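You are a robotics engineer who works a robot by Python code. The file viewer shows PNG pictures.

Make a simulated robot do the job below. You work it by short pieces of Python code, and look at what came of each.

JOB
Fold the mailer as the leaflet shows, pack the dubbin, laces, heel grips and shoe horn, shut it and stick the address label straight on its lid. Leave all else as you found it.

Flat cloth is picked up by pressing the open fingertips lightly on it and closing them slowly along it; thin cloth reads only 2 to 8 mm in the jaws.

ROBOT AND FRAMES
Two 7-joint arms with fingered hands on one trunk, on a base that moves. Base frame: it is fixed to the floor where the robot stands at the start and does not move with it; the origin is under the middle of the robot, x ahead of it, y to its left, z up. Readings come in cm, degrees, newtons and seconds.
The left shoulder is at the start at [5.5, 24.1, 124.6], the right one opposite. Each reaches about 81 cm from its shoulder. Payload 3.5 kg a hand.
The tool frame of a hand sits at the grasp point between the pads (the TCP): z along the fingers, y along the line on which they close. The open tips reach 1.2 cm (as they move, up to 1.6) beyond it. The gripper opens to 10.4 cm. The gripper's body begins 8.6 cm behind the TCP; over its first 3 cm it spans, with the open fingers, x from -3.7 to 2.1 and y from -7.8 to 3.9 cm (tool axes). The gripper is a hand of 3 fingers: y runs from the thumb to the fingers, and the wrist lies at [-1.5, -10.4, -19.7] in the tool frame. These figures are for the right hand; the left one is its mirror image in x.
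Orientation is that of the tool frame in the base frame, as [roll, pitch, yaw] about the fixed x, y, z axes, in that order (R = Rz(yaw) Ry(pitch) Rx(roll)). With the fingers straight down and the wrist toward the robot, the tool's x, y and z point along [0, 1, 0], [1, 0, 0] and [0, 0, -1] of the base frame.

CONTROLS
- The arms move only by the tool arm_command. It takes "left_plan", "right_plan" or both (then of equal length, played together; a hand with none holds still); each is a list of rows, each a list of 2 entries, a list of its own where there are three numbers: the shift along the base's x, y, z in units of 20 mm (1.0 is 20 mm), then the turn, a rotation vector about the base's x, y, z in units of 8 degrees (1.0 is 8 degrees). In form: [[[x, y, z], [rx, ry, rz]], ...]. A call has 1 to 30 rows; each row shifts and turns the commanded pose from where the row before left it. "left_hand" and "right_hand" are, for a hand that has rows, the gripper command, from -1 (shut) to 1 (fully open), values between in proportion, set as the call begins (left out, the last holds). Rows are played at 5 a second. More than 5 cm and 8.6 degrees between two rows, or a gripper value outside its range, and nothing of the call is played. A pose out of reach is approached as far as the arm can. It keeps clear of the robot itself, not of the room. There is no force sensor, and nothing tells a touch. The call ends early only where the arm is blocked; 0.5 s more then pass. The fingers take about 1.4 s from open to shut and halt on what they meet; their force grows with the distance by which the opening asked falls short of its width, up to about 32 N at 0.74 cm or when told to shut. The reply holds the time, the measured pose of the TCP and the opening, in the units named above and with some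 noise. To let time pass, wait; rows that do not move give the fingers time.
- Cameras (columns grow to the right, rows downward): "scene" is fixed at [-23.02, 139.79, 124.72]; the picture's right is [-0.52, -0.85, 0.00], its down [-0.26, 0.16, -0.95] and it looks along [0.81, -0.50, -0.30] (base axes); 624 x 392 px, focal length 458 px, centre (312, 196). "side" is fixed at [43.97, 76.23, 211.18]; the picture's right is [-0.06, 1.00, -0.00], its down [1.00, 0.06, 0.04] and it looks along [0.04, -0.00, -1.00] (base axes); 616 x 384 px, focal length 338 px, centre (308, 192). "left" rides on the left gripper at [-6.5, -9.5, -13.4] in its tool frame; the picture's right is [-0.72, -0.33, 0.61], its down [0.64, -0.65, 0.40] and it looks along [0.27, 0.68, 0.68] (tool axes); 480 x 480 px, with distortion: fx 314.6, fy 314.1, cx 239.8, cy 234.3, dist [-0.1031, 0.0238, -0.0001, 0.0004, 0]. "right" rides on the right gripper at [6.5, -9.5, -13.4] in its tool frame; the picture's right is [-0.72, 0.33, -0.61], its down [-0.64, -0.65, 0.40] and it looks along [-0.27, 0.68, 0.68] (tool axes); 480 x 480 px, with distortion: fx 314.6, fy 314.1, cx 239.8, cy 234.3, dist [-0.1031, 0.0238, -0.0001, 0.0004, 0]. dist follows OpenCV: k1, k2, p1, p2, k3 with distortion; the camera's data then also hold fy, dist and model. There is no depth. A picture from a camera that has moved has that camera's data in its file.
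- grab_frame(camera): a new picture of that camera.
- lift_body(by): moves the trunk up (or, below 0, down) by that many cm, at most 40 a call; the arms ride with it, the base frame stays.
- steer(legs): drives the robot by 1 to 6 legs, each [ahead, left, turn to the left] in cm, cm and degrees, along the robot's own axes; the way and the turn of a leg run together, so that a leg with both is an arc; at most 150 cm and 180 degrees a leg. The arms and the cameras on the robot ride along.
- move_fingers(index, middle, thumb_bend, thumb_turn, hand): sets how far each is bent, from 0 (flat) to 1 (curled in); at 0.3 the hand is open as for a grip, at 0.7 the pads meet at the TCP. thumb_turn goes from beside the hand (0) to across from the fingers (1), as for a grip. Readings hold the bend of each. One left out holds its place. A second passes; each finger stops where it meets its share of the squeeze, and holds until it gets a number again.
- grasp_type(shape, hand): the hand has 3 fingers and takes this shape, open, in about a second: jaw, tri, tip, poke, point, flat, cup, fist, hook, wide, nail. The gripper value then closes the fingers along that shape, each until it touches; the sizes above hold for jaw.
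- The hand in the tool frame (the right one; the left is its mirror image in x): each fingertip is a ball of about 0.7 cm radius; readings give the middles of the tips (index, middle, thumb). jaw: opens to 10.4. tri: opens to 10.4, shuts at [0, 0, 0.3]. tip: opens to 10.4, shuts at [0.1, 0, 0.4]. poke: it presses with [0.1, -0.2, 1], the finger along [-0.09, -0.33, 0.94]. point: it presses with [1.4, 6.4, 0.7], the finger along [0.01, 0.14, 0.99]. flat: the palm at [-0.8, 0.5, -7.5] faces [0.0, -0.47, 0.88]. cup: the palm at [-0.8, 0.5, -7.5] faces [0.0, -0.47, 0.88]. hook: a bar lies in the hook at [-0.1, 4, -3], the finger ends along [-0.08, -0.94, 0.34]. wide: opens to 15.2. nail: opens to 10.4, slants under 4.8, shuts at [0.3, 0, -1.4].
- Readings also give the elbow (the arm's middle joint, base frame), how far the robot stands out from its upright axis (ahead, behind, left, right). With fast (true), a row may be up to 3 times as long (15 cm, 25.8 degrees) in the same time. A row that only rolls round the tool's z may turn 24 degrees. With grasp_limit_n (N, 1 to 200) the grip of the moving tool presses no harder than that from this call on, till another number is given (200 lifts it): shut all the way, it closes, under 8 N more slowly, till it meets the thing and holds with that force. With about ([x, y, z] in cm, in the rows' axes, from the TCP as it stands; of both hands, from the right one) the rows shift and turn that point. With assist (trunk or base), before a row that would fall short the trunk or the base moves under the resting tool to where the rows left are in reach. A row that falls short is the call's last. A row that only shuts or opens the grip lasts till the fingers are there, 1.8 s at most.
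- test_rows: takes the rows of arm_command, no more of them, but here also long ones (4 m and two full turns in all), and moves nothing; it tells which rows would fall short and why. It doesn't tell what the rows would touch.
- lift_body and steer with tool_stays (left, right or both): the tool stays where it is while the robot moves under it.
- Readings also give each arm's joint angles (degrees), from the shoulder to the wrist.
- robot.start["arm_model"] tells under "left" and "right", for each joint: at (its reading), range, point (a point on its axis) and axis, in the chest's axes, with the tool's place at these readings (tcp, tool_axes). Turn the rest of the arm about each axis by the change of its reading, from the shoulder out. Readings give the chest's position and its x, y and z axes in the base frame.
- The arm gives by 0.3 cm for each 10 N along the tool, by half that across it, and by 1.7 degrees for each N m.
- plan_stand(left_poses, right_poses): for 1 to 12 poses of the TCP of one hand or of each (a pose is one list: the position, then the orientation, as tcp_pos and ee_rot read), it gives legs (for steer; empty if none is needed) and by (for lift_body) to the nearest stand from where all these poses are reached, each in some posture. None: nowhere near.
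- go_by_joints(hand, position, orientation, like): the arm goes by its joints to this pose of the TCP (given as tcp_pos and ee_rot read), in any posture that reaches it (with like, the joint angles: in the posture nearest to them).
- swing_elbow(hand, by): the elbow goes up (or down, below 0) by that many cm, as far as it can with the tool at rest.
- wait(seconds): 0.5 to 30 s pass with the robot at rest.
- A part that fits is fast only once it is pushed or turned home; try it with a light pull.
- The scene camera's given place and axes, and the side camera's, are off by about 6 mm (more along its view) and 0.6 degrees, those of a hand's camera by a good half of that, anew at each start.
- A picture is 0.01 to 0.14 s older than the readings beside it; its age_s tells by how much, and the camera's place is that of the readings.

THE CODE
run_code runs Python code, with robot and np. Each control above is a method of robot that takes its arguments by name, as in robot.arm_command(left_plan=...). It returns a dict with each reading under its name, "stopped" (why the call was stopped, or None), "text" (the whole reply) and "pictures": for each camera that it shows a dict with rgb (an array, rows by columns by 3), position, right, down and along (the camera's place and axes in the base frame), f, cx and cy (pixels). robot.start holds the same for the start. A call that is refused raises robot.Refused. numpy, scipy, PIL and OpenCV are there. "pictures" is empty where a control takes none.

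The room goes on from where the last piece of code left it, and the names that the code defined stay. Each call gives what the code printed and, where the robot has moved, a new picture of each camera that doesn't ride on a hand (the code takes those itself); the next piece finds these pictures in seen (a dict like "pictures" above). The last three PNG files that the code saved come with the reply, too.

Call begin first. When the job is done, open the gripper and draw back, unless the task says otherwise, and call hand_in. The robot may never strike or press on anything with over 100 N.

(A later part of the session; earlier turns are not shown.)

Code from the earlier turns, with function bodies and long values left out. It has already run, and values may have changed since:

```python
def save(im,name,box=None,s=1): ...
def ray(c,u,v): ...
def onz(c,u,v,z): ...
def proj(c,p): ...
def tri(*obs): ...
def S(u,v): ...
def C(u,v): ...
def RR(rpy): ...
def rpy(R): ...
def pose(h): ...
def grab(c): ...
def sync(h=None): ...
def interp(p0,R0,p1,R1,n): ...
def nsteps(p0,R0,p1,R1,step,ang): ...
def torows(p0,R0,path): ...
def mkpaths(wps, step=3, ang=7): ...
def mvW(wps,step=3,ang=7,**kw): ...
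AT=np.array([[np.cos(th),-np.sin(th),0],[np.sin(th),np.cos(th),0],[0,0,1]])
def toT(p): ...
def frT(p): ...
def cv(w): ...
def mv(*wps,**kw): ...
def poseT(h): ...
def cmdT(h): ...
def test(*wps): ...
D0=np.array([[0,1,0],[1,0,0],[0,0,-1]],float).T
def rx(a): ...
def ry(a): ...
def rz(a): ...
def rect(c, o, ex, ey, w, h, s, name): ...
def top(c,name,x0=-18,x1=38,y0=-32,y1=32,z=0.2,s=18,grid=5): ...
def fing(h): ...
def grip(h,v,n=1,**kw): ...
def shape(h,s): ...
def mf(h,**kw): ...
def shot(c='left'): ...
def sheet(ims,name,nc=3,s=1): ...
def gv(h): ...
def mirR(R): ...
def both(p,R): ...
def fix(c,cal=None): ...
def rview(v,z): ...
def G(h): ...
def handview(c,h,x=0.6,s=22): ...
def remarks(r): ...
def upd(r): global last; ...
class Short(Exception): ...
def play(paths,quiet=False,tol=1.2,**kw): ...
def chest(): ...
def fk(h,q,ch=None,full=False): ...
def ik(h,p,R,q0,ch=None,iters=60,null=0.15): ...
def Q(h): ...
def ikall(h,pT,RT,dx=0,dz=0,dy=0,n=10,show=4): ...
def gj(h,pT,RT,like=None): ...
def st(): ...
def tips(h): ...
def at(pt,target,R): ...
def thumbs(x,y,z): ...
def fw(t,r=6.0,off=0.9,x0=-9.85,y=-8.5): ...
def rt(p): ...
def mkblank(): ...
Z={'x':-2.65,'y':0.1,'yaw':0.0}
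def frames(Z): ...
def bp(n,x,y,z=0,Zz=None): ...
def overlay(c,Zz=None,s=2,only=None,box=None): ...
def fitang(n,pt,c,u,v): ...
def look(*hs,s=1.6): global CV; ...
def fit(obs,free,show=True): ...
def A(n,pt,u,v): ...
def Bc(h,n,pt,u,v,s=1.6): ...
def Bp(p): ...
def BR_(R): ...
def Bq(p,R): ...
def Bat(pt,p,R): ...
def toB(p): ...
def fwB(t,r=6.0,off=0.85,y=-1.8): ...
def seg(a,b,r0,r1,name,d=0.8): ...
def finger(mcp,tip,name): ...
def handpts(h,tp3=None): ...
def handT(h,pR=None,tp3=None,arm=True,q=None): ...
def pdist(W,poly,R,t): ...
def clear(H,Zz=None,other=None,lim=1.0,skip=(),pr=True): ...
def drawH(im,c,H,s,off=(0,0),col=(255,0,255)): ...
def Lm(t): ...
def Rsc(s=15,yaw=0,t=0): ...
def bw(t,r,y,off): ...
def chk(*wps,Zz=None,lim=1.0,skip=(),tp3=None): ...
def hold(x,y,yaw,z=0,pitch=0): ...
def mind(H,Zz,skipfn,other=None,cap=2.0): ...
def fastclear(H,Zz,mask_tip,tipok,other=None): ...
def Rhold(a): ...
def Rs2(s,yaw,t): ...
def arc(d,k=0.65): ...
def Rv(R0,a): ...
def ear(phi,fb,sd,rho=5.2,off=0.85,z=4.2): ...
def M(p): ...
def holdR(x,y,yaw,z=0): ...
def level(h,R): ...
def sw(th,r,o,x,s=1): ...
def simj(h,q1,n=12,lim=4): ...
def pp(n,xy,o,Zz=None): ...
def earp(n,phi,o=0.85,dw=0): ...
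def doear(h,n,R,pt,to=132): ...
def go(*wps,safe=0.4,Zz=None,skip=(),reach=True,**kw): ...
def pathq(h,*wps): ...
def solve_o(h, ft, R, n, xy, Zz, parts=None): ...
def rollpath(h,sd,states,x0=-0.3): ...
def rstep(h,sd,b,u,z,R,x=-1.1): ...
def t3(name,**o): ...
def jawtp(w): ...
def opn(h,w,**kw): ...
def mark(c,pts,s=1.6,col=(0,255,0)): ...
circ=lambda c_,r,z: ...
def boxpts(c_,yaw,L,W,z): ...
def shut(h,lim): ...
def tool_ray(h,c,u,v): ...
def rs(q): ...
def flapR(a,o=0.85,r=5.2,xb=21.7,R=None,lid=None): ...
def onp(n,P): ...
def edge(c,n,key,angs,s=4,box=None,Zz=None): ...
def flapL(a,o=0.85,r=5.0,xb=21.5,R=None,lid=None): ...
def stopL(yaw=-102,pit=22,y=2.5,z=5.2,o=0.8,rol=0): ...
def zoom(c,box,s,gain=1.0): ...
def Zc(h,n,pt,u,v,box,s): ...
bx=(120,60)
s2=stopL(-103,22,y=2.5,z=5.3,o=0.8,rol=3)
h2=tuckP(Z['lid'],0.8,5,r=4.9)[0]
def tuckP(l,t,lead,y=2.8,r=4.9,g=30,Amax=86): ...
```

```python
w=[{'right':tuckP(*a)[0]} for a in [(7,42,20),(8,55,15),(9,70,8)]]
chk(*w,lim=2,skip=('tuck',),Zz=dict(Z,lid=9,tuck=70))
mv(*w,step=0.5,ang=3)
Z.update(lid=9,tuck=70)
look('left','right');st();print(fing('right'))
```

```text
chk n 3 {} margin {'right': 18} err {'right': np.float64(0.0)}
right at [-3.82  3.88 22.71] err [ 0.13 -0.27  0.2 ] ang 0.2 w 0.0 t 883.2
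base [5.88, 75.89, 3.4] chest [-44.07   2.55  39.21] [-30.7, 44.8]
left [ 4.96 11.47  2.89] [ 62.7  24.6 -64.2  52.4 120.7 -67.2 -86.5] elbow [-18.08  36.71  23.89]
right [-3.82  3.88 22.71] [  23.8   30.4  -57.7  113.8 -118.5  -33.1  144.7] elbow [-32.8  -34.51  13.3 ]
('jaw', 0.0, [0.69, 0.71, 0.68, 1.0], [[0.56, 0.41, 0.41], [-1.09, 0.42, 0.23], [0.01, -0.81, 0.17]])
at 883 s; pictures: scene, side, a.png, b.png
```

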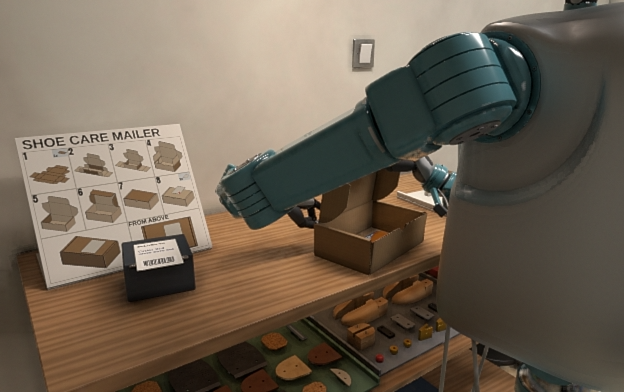

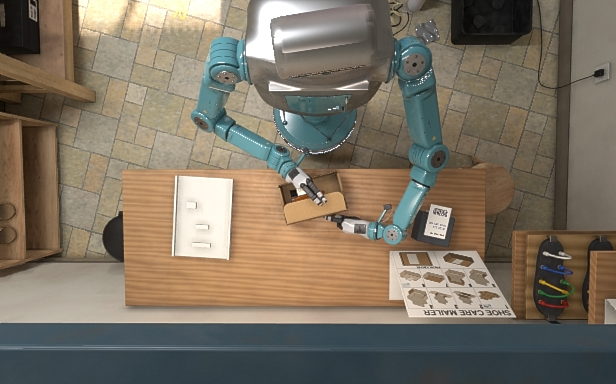

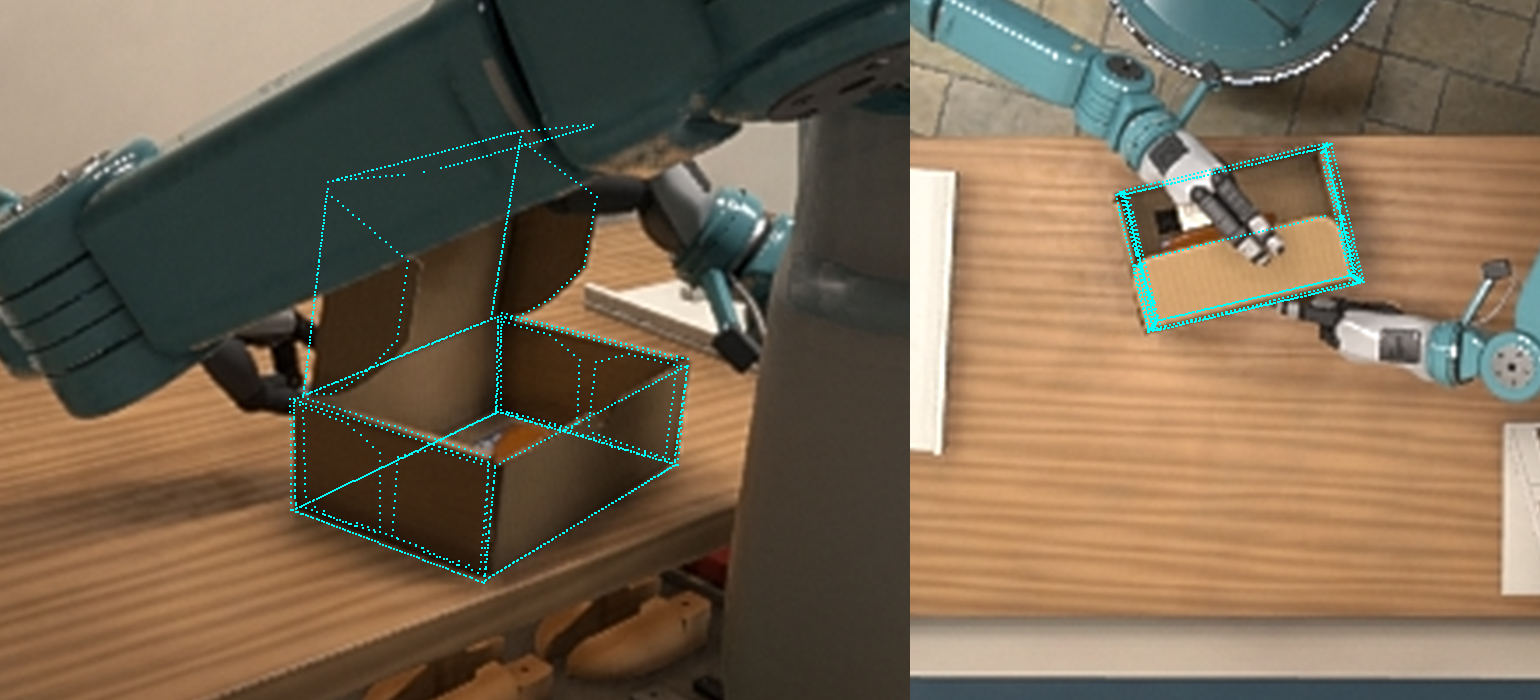

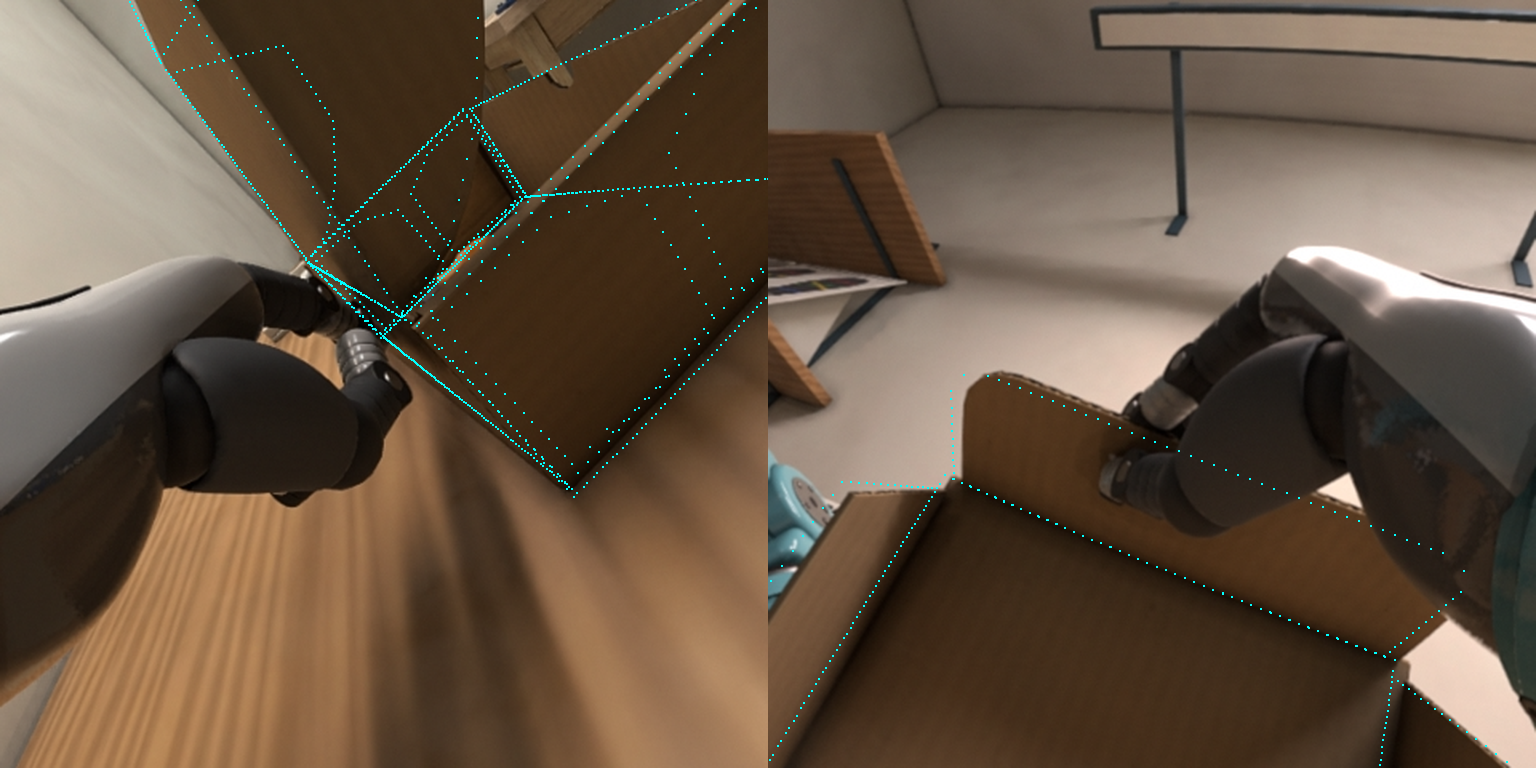

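```python
Z.update(yaw=14,y=1.35)
w=[{'right':tuckP(*a,Amax=85)[0]} for a in [(9,82,8),(9,94,8)]]
chk(*w,lim=2.5,skip=('tuck',),Zz=dict(Z,lid=9,tuck=94))
pathq('right',*w)
mv(*w,step=0.4,ang=3)
Z.update(lid=9,tuck=94)
look('left','right');st();print(fing('right'))
```

```text
chk n 2 {} margin {'right': 28} err {'right': np.float64(0.0)}
0 [-4.1  4.  21.5] [  28.   33.  -64.  112. -116.  -38.  144.] 0.0
1 [-4.   4.  20.5] [  31.   34.  -69.  110. -114.  -42.  144.] 0.0
right at [-4.04  3.95 20.8 ] err [-0.03 -0.09  0.32] ang 0.8 w 0.0 t 884.8
base [5.88, 75.9, 3.4] chest [-44.16   2.59  39.13] [-30.7, 44.8]
left [ 4.87 11.47  2.85] [ 62.7  24.6 -64.2  52.3 120.7 -67.2 -86.5] elbow [-18.08  36.71  23.89]
right [-4.04  3.95 20.8 ] [  25.1   31.2  -61.   110.1 -121.8  -37.3  149.3] elbow [-32.21 -35.    13.57]
('jaw', 0.0, [0.7, 0.71, 0.68, 1.0], [[0.62, 0.26, 0.37], [-1.17, 0.54, 0.26], [-0.19, -0.93, 0.31]])
at 885 s; pictures: scene, side, a.png, b.png
```

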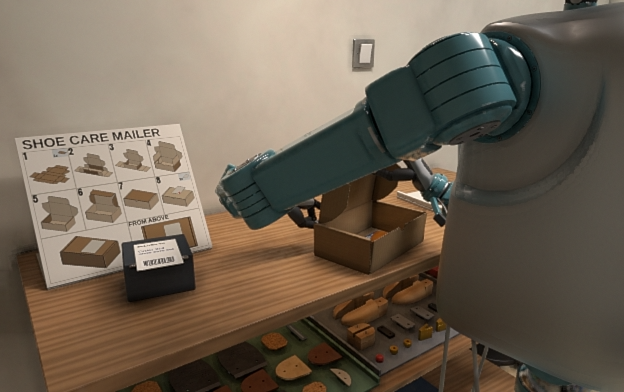

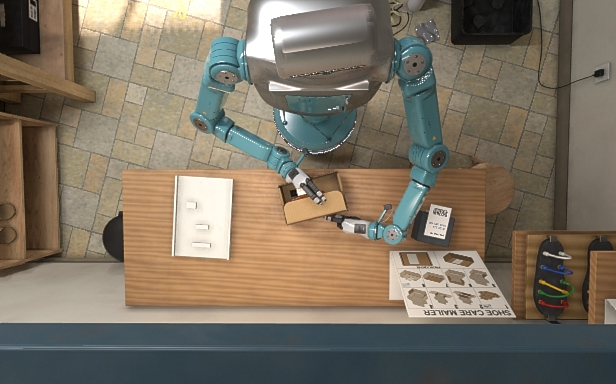

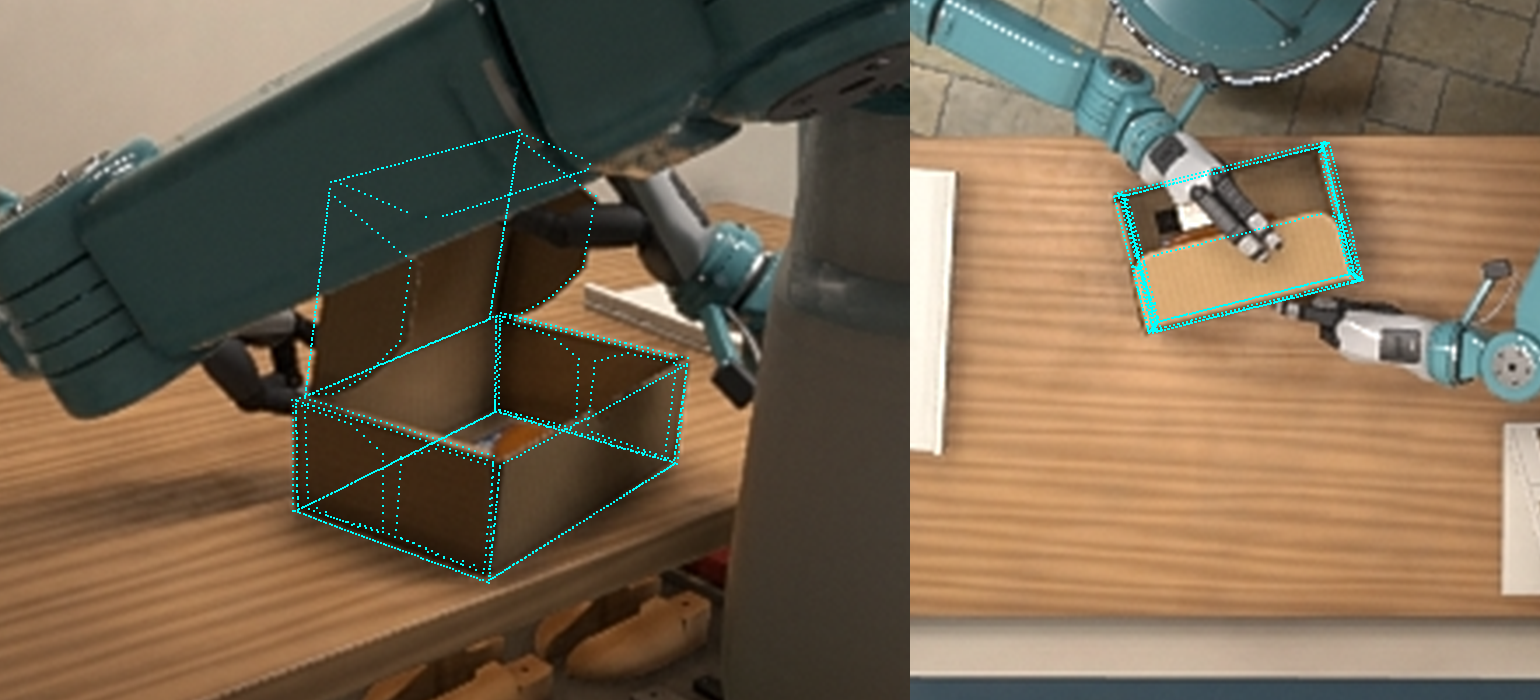

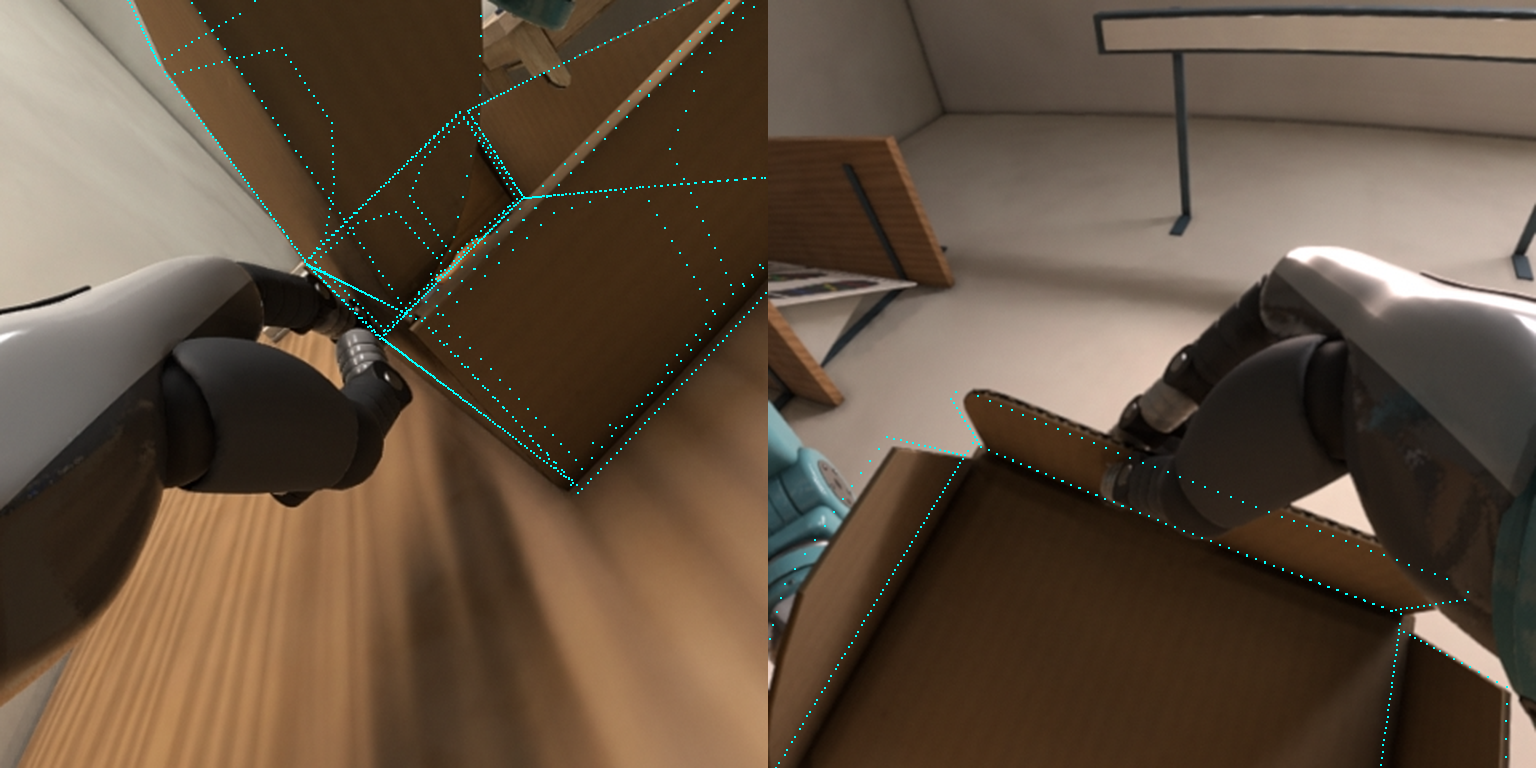

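```python
mv(*[{'right':tuckP(*a,Amax=85)[0]} for a in [(9,78,0),(8,63,0)]],step=0.5,ang=3)
opn('right',4.5)
Z.update(lid=7,tuck=58)
out=tuckP(7,58,0,r=9.0)[0]
pathq('right',{'right':out})
go({'right':out},step=1.0,safe=0.2)
look('left','right');st();print(fing('right'))
```

```text
right at [-3.39  3.95 23.39] err [ 0.08 -0.22  0.14] ang 0.2 w 0.0 t 887.1
0 [-5.   3.8 24.4] [ 24.  33. -54. 131. -52. -28.  90.] 0.0
1 [-6.6  3.4 25.6] [ 27.  36. -57. 137. -43. -35.  84.] 0.0
right at [-6.52  3.33 25.75] err [ 0.04 -0.07  0.16] ang 0.4 w 4.51 t 890.0
base [5.88, 75.89, 3.4] chest [-44.09   2.62  39.29] [-30.7, 44.8]
left [ 4.9  11.45  2.82] [ 62.7  24.5 -64.2  52.1 120.7 -67.3 -86.6] elbow [-18.03  36.77  24.14]
right [-6.52  3.33 25.75] [ 27.   36.5 -56.8 137.1 -43.8 -34.7  85.5] elbow [-31.81 -37.55  15.43]
('jaw', 4.51, [0.52, 0.53, 0.52, 1.0], [[0.61, 3.01, 0.39], [-1.08, 2.87, 0.45], [0.02, -3.06, 0.33]])
at 890 s; pictures: scene, side, a.png, b.png
```

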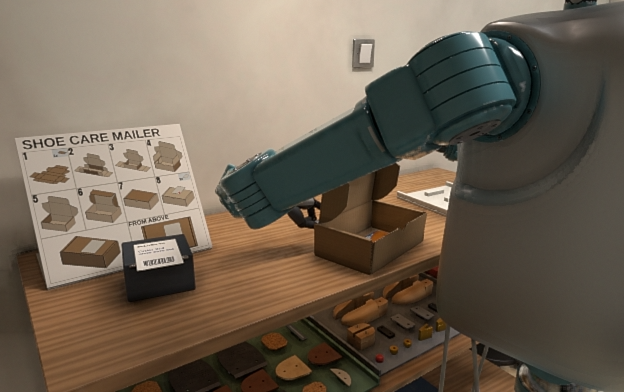

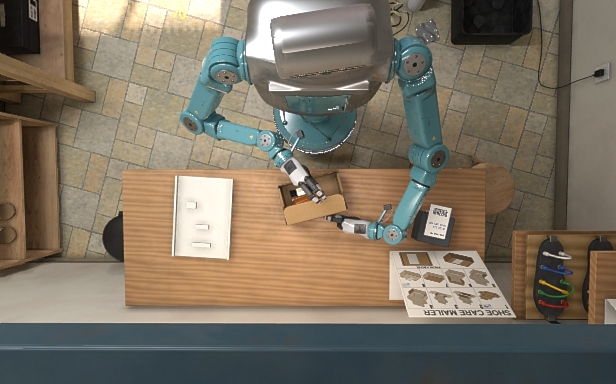

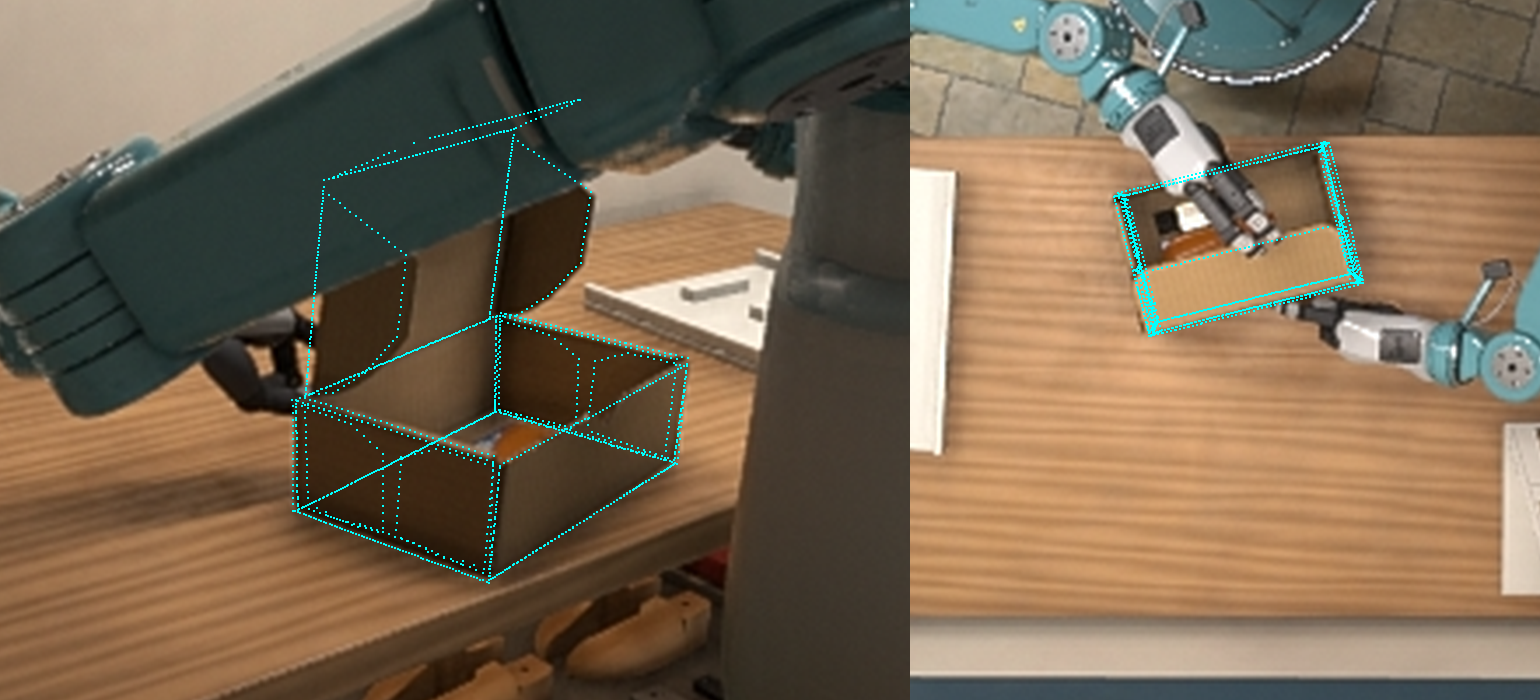

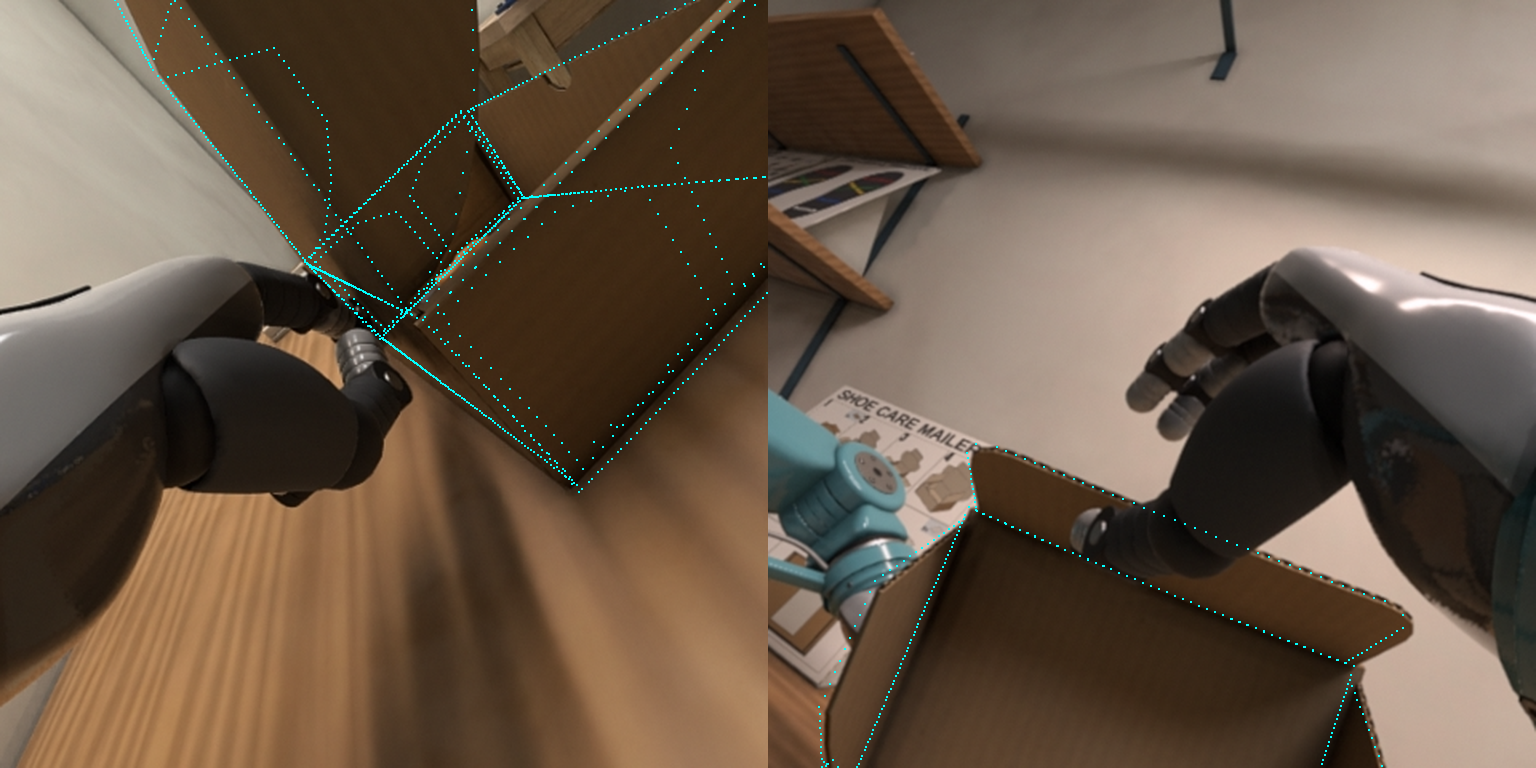

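```python
from scipy.optimize import brentq
Z.update(yaw=14.0,x=-3.85,y=1.2,dL=90,dR=88)
W=6.0;TP=np.array(jawtp(W));TP[2]=[0,-W/2-0.8,0.3]
def closeP(l,t,o=0.8,y=3.0,A=None,r0=5.2,ol=0.8,g=0):
    Zz=dict(Z,lid=l,tuck=t);r=r0-0.7*np.radians(l+t-64)
    P=pp('tuck',(28.35+r,y),o,Zz)
    def f(A):
        pr=at(TP[2],P,BR_(ry(-A)@D0@ry(g)));R,t_=frames(Zz)['lid'];return -((pr[0]+pr[1]@TP[0]-t_)@R)[2]-ol
    if A is None: A=brentq(f,-20,50)
    return at(TP[2],P,BR_(ry(-A)@D0@ry(g))),Zz,A,f(A)
for l,t in [(55,96),(59,101),(64,101),(68,100),(71,98.5)]:
    pr,Zz,A_,d=closeP(l,t);print(l,t,round(A_,1),toB(pp('tuck',(35.05,0),0.1,Zz)).round(2),toB(pr[0]+pr[1]@TP[2]).round(2),toB(pr[0]+pr[1]@TP[0]).round(2))
A0=closeP(59,101)[2]
pre=closeP(7,57,o=2.5,A=A0)[0];up=(cmdT('right')[0]+[0,0,5],BR_(ry(-45)@D0@ry(20)))
seq=[(7,57),(20,63),(30,69),(40,78),(48,87),(55,96),(59,101)]
chk({'right':up},{'right':pre},lim=2,tp3=TP)
pathq('right',{'right':up},{'right':pre},*[{'right':closeP(l,t,A=A0)[0]} for l,t in seq],{'right':closeP(70,99)[0]})
for l,t in seq+[(70,99)]:
    pr,Zz,A_,d=closeP(l,t,A=A0 if l<60 else None);print(l,t,round(d,1),end=' ');clear(handT('right',pr,TP),Zz,handT('left'),lim=1.5)
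```

```text
55 96 6.0 [-7.31  0.    9.9 ] [-6.62  3.   12.46] [ 0.85  3.6  13.15]
59 101 9.1 [-6.93 -0.    8.63] [-6.6   3.   11.37] [ 0.83  3.6  12.45]
64 101 13.5 [-6.98 -0.    7.38] [-6.88  3.   10.2 ] [ 0.44  3.6  11.85]
68 100 17.1 [-7.06  0.    6.41] [-7.1   3.    9.26] [ 0.1   3.6  11.37]
71 98.5 19.9 [-7.17  0.    5.69] [-7.27  3.    8.56] [-0.18  3.6  11.02]
chk n 8 {'r:thT/tuck': (1.3, 6), 'r:th2/tuck': (2.0, 7)} margin {'right': 0} err {'right': np.float64(2.9)}
0 [-6.6  3.4 27.3] [ 36.  36. -61. 143. -28. -51.  75.] 0.0
2 [-6.6  3.4 30.6] [ 51.  26. -58. 144.  -4. -81.  65.] 2.9
4 [-3.3  4.3 29. ] [ 62.  18. -56. 136.  12. -95.  62.] 0.0
6 [-0.1  5.2 27.5] [  74.   12.  -59.  119.   27. -102.   62.] 0.0
8 [ 0.7  5.4 25.2] [  81.   12.  -66.  111.   36. -100.   66.] 0.0
10 [-2.8  4.6 23. ] [  83.   16.  -74.  120.   38. -100.   76.] 0.0
12 [-5.   4.  20.6] [ 86.  18. -81. 125.  38. -98.  84.] 0.0
14 [-6.5  3.6 17.8] [ 87.  19. -88. 128.  35. -97.  90.] 0.0
16 [-7.4  3.4 13.4] [ 84.  19. -96. 128.  28. -94.  94.] 0.0
18 [-8.2  3.2 10.3] [  77.   19. -104.  130.    7.  -97.   99.] 0.0
7 57 2.8     {'thT/tuck': -0.1, 'th2/tuck': 0.2}
20 63 2.5     {'thT/tuck': -0.1, 'th2/tuck': 0.7}
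30 69 2.1     {'thT/tuck': -0.1, 'th2/tuck': 1.2}
40 78 1.4     {'thT/tuck': -0.1, 'idxT/lid': 1.3, 'midT/lid': 1.3}
48 87 0.8     {'thT/tuck': -0.1, 'idxT/lid': 0.7, 'midT/lid': 0.7}
55 96 0.3     {'thT/tuck': -0.1, 'idxT/lid': 0.2, 'midT/lid': 0.2}
59 101 0.0     {'idxT/lid': -0.1, 'midT/lid': -0.1, 'thT/tuck': -0.1, 'idx2/lid': 1.4, 'mid2/lid': 1.4}
70 99 -0.0     {'idxT/lid': -0.1, 'midT/lid': -0.1, 'thT/tuck': -0.1, 'thT/F': 0.7, 'idx2/lid': 1.4, 'mid2/lid': 1.4}
at 890 s; pictures: none, as the robot has not moved
```

```python
print([j['range'] for j in robot.start['arm_model']['right']['joints']] if 'joints' in robot.start['arm_model']['right'] else robot.start['arm_model']['right'].keys())
def closeP(l,t,o=0.8,y=3.0,A=None,r0=5.2,ol=0.8,g=0,yw=0):
    Zz=dict(Z,lid=l,tuck=t);r=r0-0.7*np.radians(l+t-64)
    P=pp('tuck',(28.35+r,y),o,Zz)
    Rf=lambda A:BR_(rz(yw)@ry(-A)@D0@ry(g))
    def f(A):
        pr=at(TP[2],P,Rf(A));R,t_=frames(Zz)['lid'];return min(-((pr[0]+pr[1]@TP[k]-t_)@R)[2] for k in(0,1))-ol
    if A is None: A=brentq(f,-20,60)
    return at(TP[2],P,Rf(A)),Zz,A,f(A)
for W,yw in [(6,25),(4.6,0),(4.6,20),(5.2,30),(5.2,40)]:
    TP=np.array(jawtp(W));TP[2]=[0,-W/2-0.8,0.3]
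    A0=closeP(59,101,yw=yw)[2];q=np.array([74,20,-59,119,27,-80,62.]);print(W,yw,round(A0,1))
    for l,t in [(7,57),(30,69),(48,87),(59,101),(70,99)]:
        pr,Zz,A_,d=closeP(l,t,A=A0 if l<60 else None,yw=yw);q,e,m=ik('right',frT(pr[0]),AT@pr[1],q,iters=30,null=0.1)
        print('   ',l,round(A_),np.round(q),round(e,1),round(m),clear(handT('right',pr,TP,q=q),Zz,handT('left'),lim=0.5,pr=False))
```

```text
dict_keys(['at', 'range', 'point', 'axis', 'slides', 'tcp', 'tool_axes'])
6 25 14.4
    7 14 [ 82.  22. -67. 115.  45. -76.  48.] 0.0 29 {'th2/tuck': 0.1, 'thT/tuck': -0.1}
    30 14 [ 77.  26. -74. 129.  36. -78.  58.] 0.0 15 {'thT/tuck': -0.1}
    48 14 [ 71.  29. -80. 132.  26. -76.  61.] 0.0 12 {'idxT/lid': 0.5, 'thT/tuck': -0.1}
    59 14 [ 66.  29. -82. 130.  20. -73.  60.] 0.0 14 {'idxT/lid': -0.1, 'midT/lid': 0.3, 'thT/tuck': -0.1}
    70 22 [ 56.  33. -83. 132.   3. -67.  61.] 0.0 12 {'idxT/lid': -0.1, 'midT/lid': 0.2, 'thT/tuck': -0.1}
4.6 0 21.9
    7 22 [ 81.  16. -73. 122.  23. -99.  74.] 0.0 16 {'th2/tuck': -0.3, 'thT/tuck': -0.3}
    30 22 [  80.   18.  -84.  134.   18. -104.   85.] 0.0 10 {'thT/tuck': -0.1}
    48 22 [  74.   19.  -92.  135.    7. -104.   88.] 0.0 9 {'idxT/lid': 0.3, 'midT/lid': 0.3, 'thT/tuck': -0.1}
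    59 22 [  66.   20.  -92.  133.   -1. -101.   85.] 0.0 11 {'idxT/lid': -0.1, 'midT/lid': -0.1, 'thT/tuck': -0.1}
    70 31 [ 50.  23. -92. 132. -25. -95.  78.] 0.0 12 {'idxT/lid': -0.1, 'midT/lid': -0.1, 'thT/tuck': -0.1}
4.6 20 26.8
    7 27 [ 74.  25. -67. 126.  26. -77.  57.] 0.0 18 {'th2/tuck': -0.5, 'thT/tuck': -0.4}
    30 27 [ 66.  28. -73. 138.  14. -81.  62.] 0.0 6 {'th2/tuck': 0.4, 'thT/tuck': -0.1}
    48 27 [ 57.  31. -78. 139.   2. -78.  63.] 0.0 5 {'idxT/lid': 0.2, 'thT/tuck': -0.1, 'idxT/tuck': 0.4}
    59 27 [ 51.  32. -79. 136.  -4. -73.  61.] 0.0 8 {'idxT/lid': -0.1, 'midT/lid': 0.2, 'thT/tuck': -0.1}
    70 34 [ 40.  35. -79. 135. -21. -63.  64.] 0.0 9 {'idxT/lid': -0.1, 'midT/lid': 0.1, 'thT/tuck': -0.1}
5.2 30 23.7
    7 24 [ 75.  27. -65. 122.  38. -68.  45.] 0.0 22 {'th2/tuck': -0.4, 'thT/tuck': -0.2}
    30 24 [ 68.  31. -70. 135.  27. -70.  52.] 0.0 9 {'thT/tuck': -0.1}
    48 24 [ 59.  34. -74. 137.  16. -67.  53.] 0.0 7 {'idxT/lid': 0.2, 'thT/tuck': -0.1, 'idxT/tuck': 0.5}
    59 24 [ 53.  34. -75. 134.  10. -63.  52.] 0.0 10 {'idxT/lid': -0.1, 'midT/lid': 0.4, 'thT/tuck': -0.1}
    70 30 [ 43.  37. -75. 134.  -4. -54.  53.] 0.0 10 {'idxT/lid': -0.1, 'midT/lid': 0.2, 'thT/tuck': -0.1}
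5.2 40 29.2
    7 29 [ 72.  32. -64. 122.  44. -53.  35.] 0.0 22 {'th2/tuck': -0.6, 'thT/tuck': -0.4}
    30 29 [ 62.  36. -66. 134.  31. -55.  41.] 0.0 10 {'th2/tuck': 0.4, 'thT/tuck': -0.1}
    48 29 [ 52.  39. -69. 136.  20. -51.  41.] 0.0 8 {'idxT/lid': 0.0, 'thT/tuck': -0.1, 'idxT/tuck': 0.0}
    59 29 [ 47.  39. -69. 133.  16. -47.  39.] 0.0 11 {'idxT/lid': -0.1, 'thT/tuck': -0.1}
    70 33 [ 38.  40. -68. 131.   7. -38.  39.] 0.0 13 {'idxT/lid': -0.1, 'midT/lid': 0.3, 'thT/tuck': -0.1}
at 890 s; pictures: none, as the robot has not moved
```

```python
W=6.0;TP=np.array(jawtp(W));TP[2]=[0,-W/2-0.8,0.3];yw=25
opn('right',1.0)
up=at([0,-1.2,0.3],pp('tuck',(28.35+7.5,3),3.0),BR_(rz(15)@ry(-40)@D0@ry(15)))
pre=closeP(7,57,o=3.0,A=8,yw=yw)[0]
chk({'right':up},{'right':pre},lim=2)
pathq('right',{'right':up},{'right':pre})
```

```text
chk n 7 {'r:thT/tuck': (1.0, 0), 'r:th2/tuck': (1.6, 1), 'r:midT/tuck': (2.0, 0)} margin {'right': 4} err {'right': np.float64(0.0)}
0 [-5.5  3.8 26.5] [ 41.  38. -62. 140. -22. -46.  76.] 0.0
2 [-3.3  4.6 28.2] [ 64.  36. -64. 137.  14. -60.  67.] 0.0
4 [-1.1  5.8 27.6] [ 80.  29. -67. 125.  38. -69.  58.] 0.0
6 [ 1.   7.1 27.1] [ 91.  19. -72. 107.  57. -76.  47.] 0.0
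at 892 s; pictures: scene, side
```

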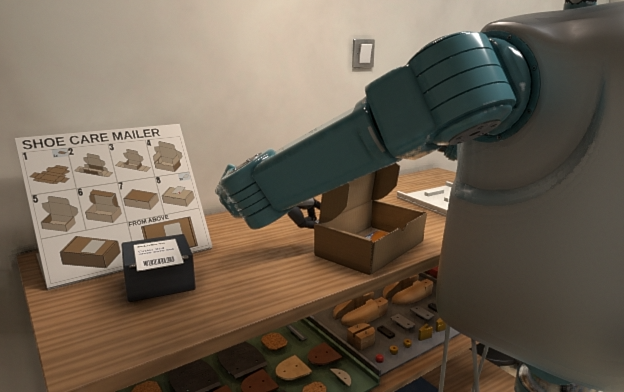

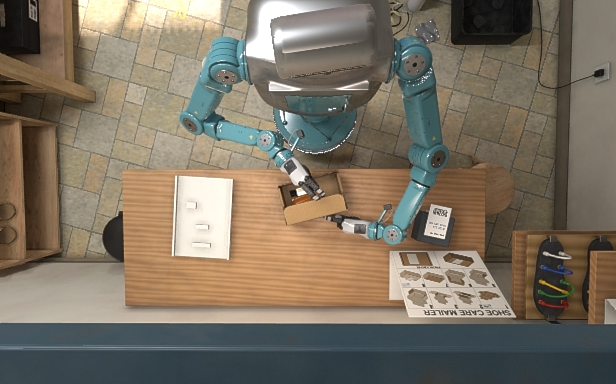

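```python
go({'right':up},{'right':pre},step=1.2,ang=5)
opn('right',6.0);upd(robot.wait(seconds=0.5))
print(fing('right'))
look('left','right');st()
```

```text
right at [ 1.17  6.92 26.96] err [ 0.14 -0.21 -0.11] ang 0.2 w 0.93 t 894.9
('jaw', 5.86, [0.47, 0.47, 0.48, 1.0], [[0.58, 3.63, 0.37], [-1.15, 3.65, 0.42], [-0.04, -3.74, 0.35]])
base [5.88, 75.89, 3.4] chest [-44.22   2.46  39.49] [-30.7, 44.8]
left [ 4.9  11.45  2.82] [ 62.6  24.3 -64.2  51.6 120.7 -67.4 -87. ] elbow [-18.01  36.65  24.13]
right [ 1.18  6.96 27.01] [ 89.2  18.9 -69.7 106.4  55.7 -76.8  45.3] elbow [-12.96 -28.88  36.24]
at 897 s; pictures: scene, side, a.png, b.png
```

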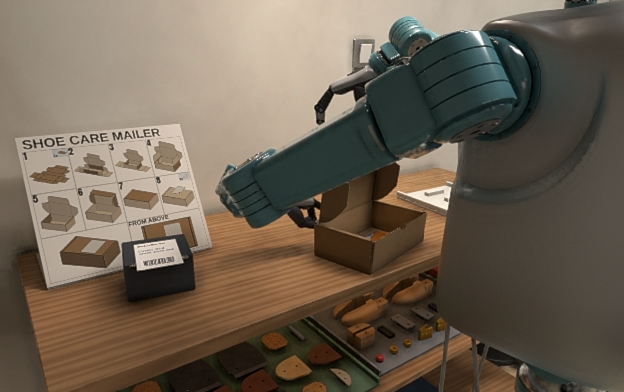

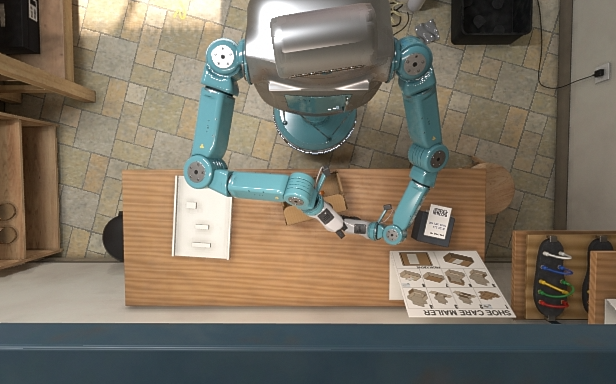

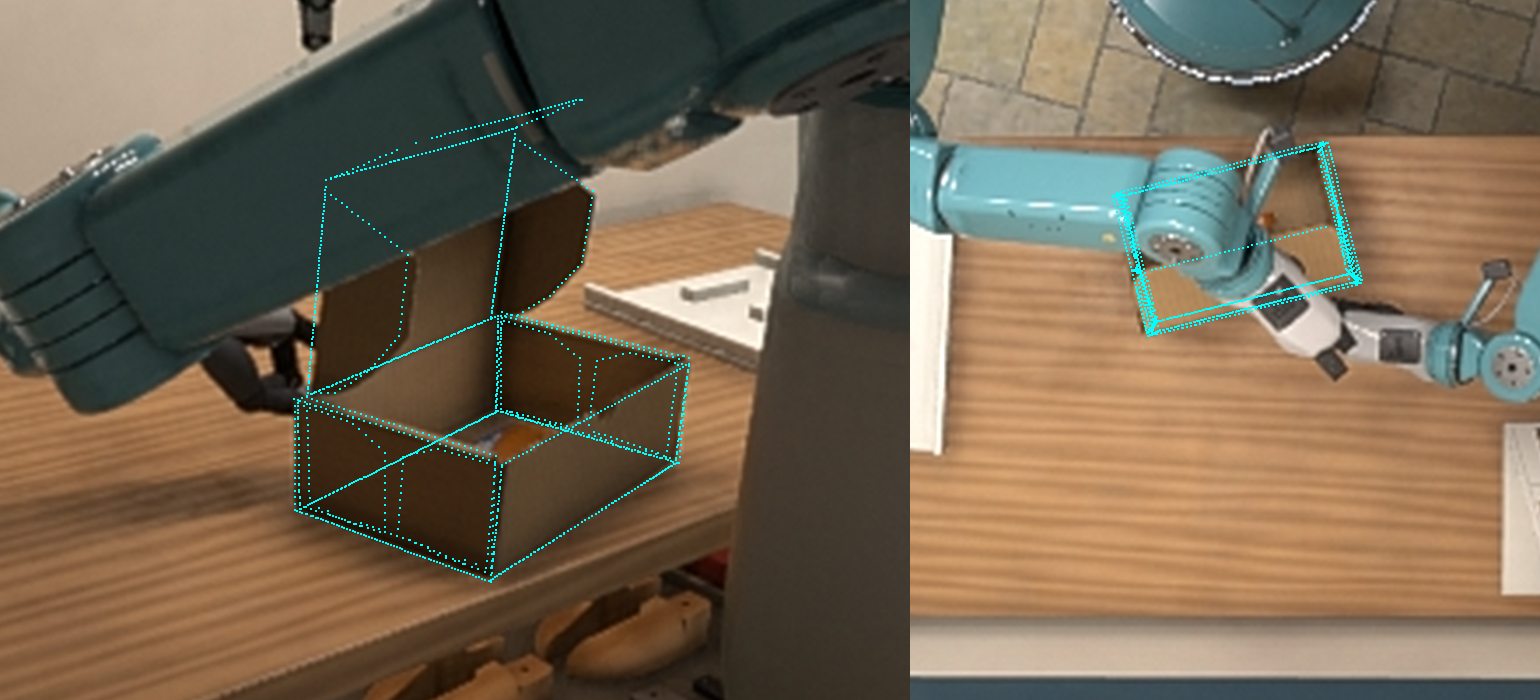

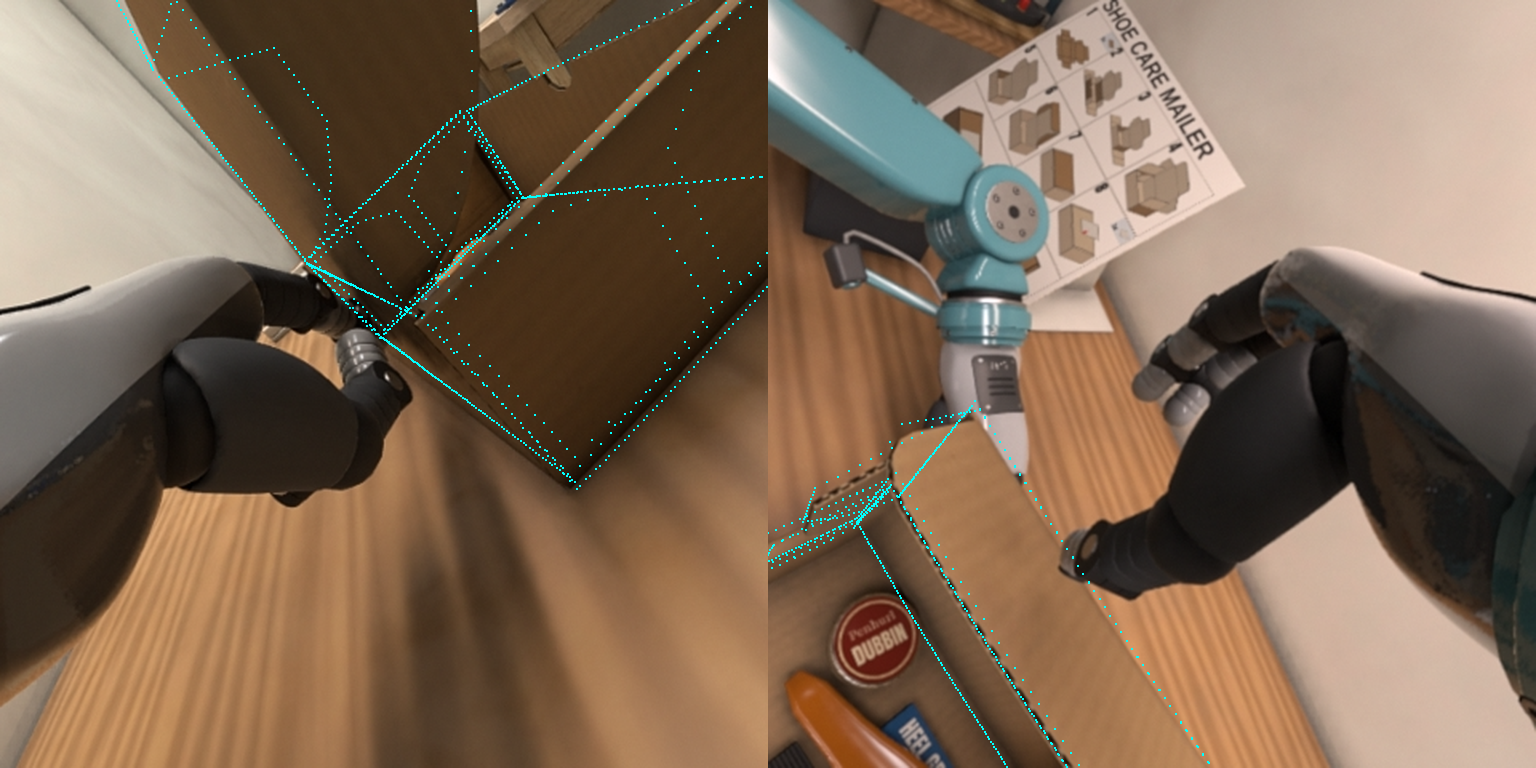

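```python
TP=np.array([[0.6,3.63,0.4],[-1.12,3.63,0.4],[0,-3.75,0.33]])
A0=closeP(59,101,yw=yw)[2];print(A0)
mv({'right':closeP(7,57,o=1.0,A=8,yw=yw)[0]},step=0.8)
mv(*[{'right':closeP(l,t,A=a,yw=yw)[0]} for l,t,a in [(7,57,8),(13,60,9),(20,63,10),(30,69,13),(42,80,A0)]],step=0.6,ang=3)
Z.update(lid=42,tuck=80)
look('left','right');st();print(fing('right'))
```

```text
15.064432174288678
right at [ 0.04  6.78 25.38] err [-0.05 -0.09  0.06] ang 0.2 w 5.86 t 897.8
right at [-7.65  4.75 17.73] err [-0.04 -0.15  0.1 ] ang 0.4 w 5.95 t 902.6
base [5.88, 75.89, 3.4] chest [-44.23   2.45  39.28] [-30.7, 44.8]
left [ 4.89 11.44  2.83] [ 62.6  24.4 -64.2  52.  120.7 -67.3 -86.7] elbow [-17.83  36.88  24.21]
right [-7.65  4.75 17.73] [ 73.6  28.8 -79.1 132.7  29.1 -76.5  61.5] elbow [-16.2  -33.5   28.43]
('jaw', 5.95, [0.47, 0.47, 0.48, 1.0], [[0.58, 3.63, 0.37], [-1.15, 3.65, 0.42], [0.05, -3.87, 0.36]])
at 903 s; pictures: scene, side, a.png, b.png
```

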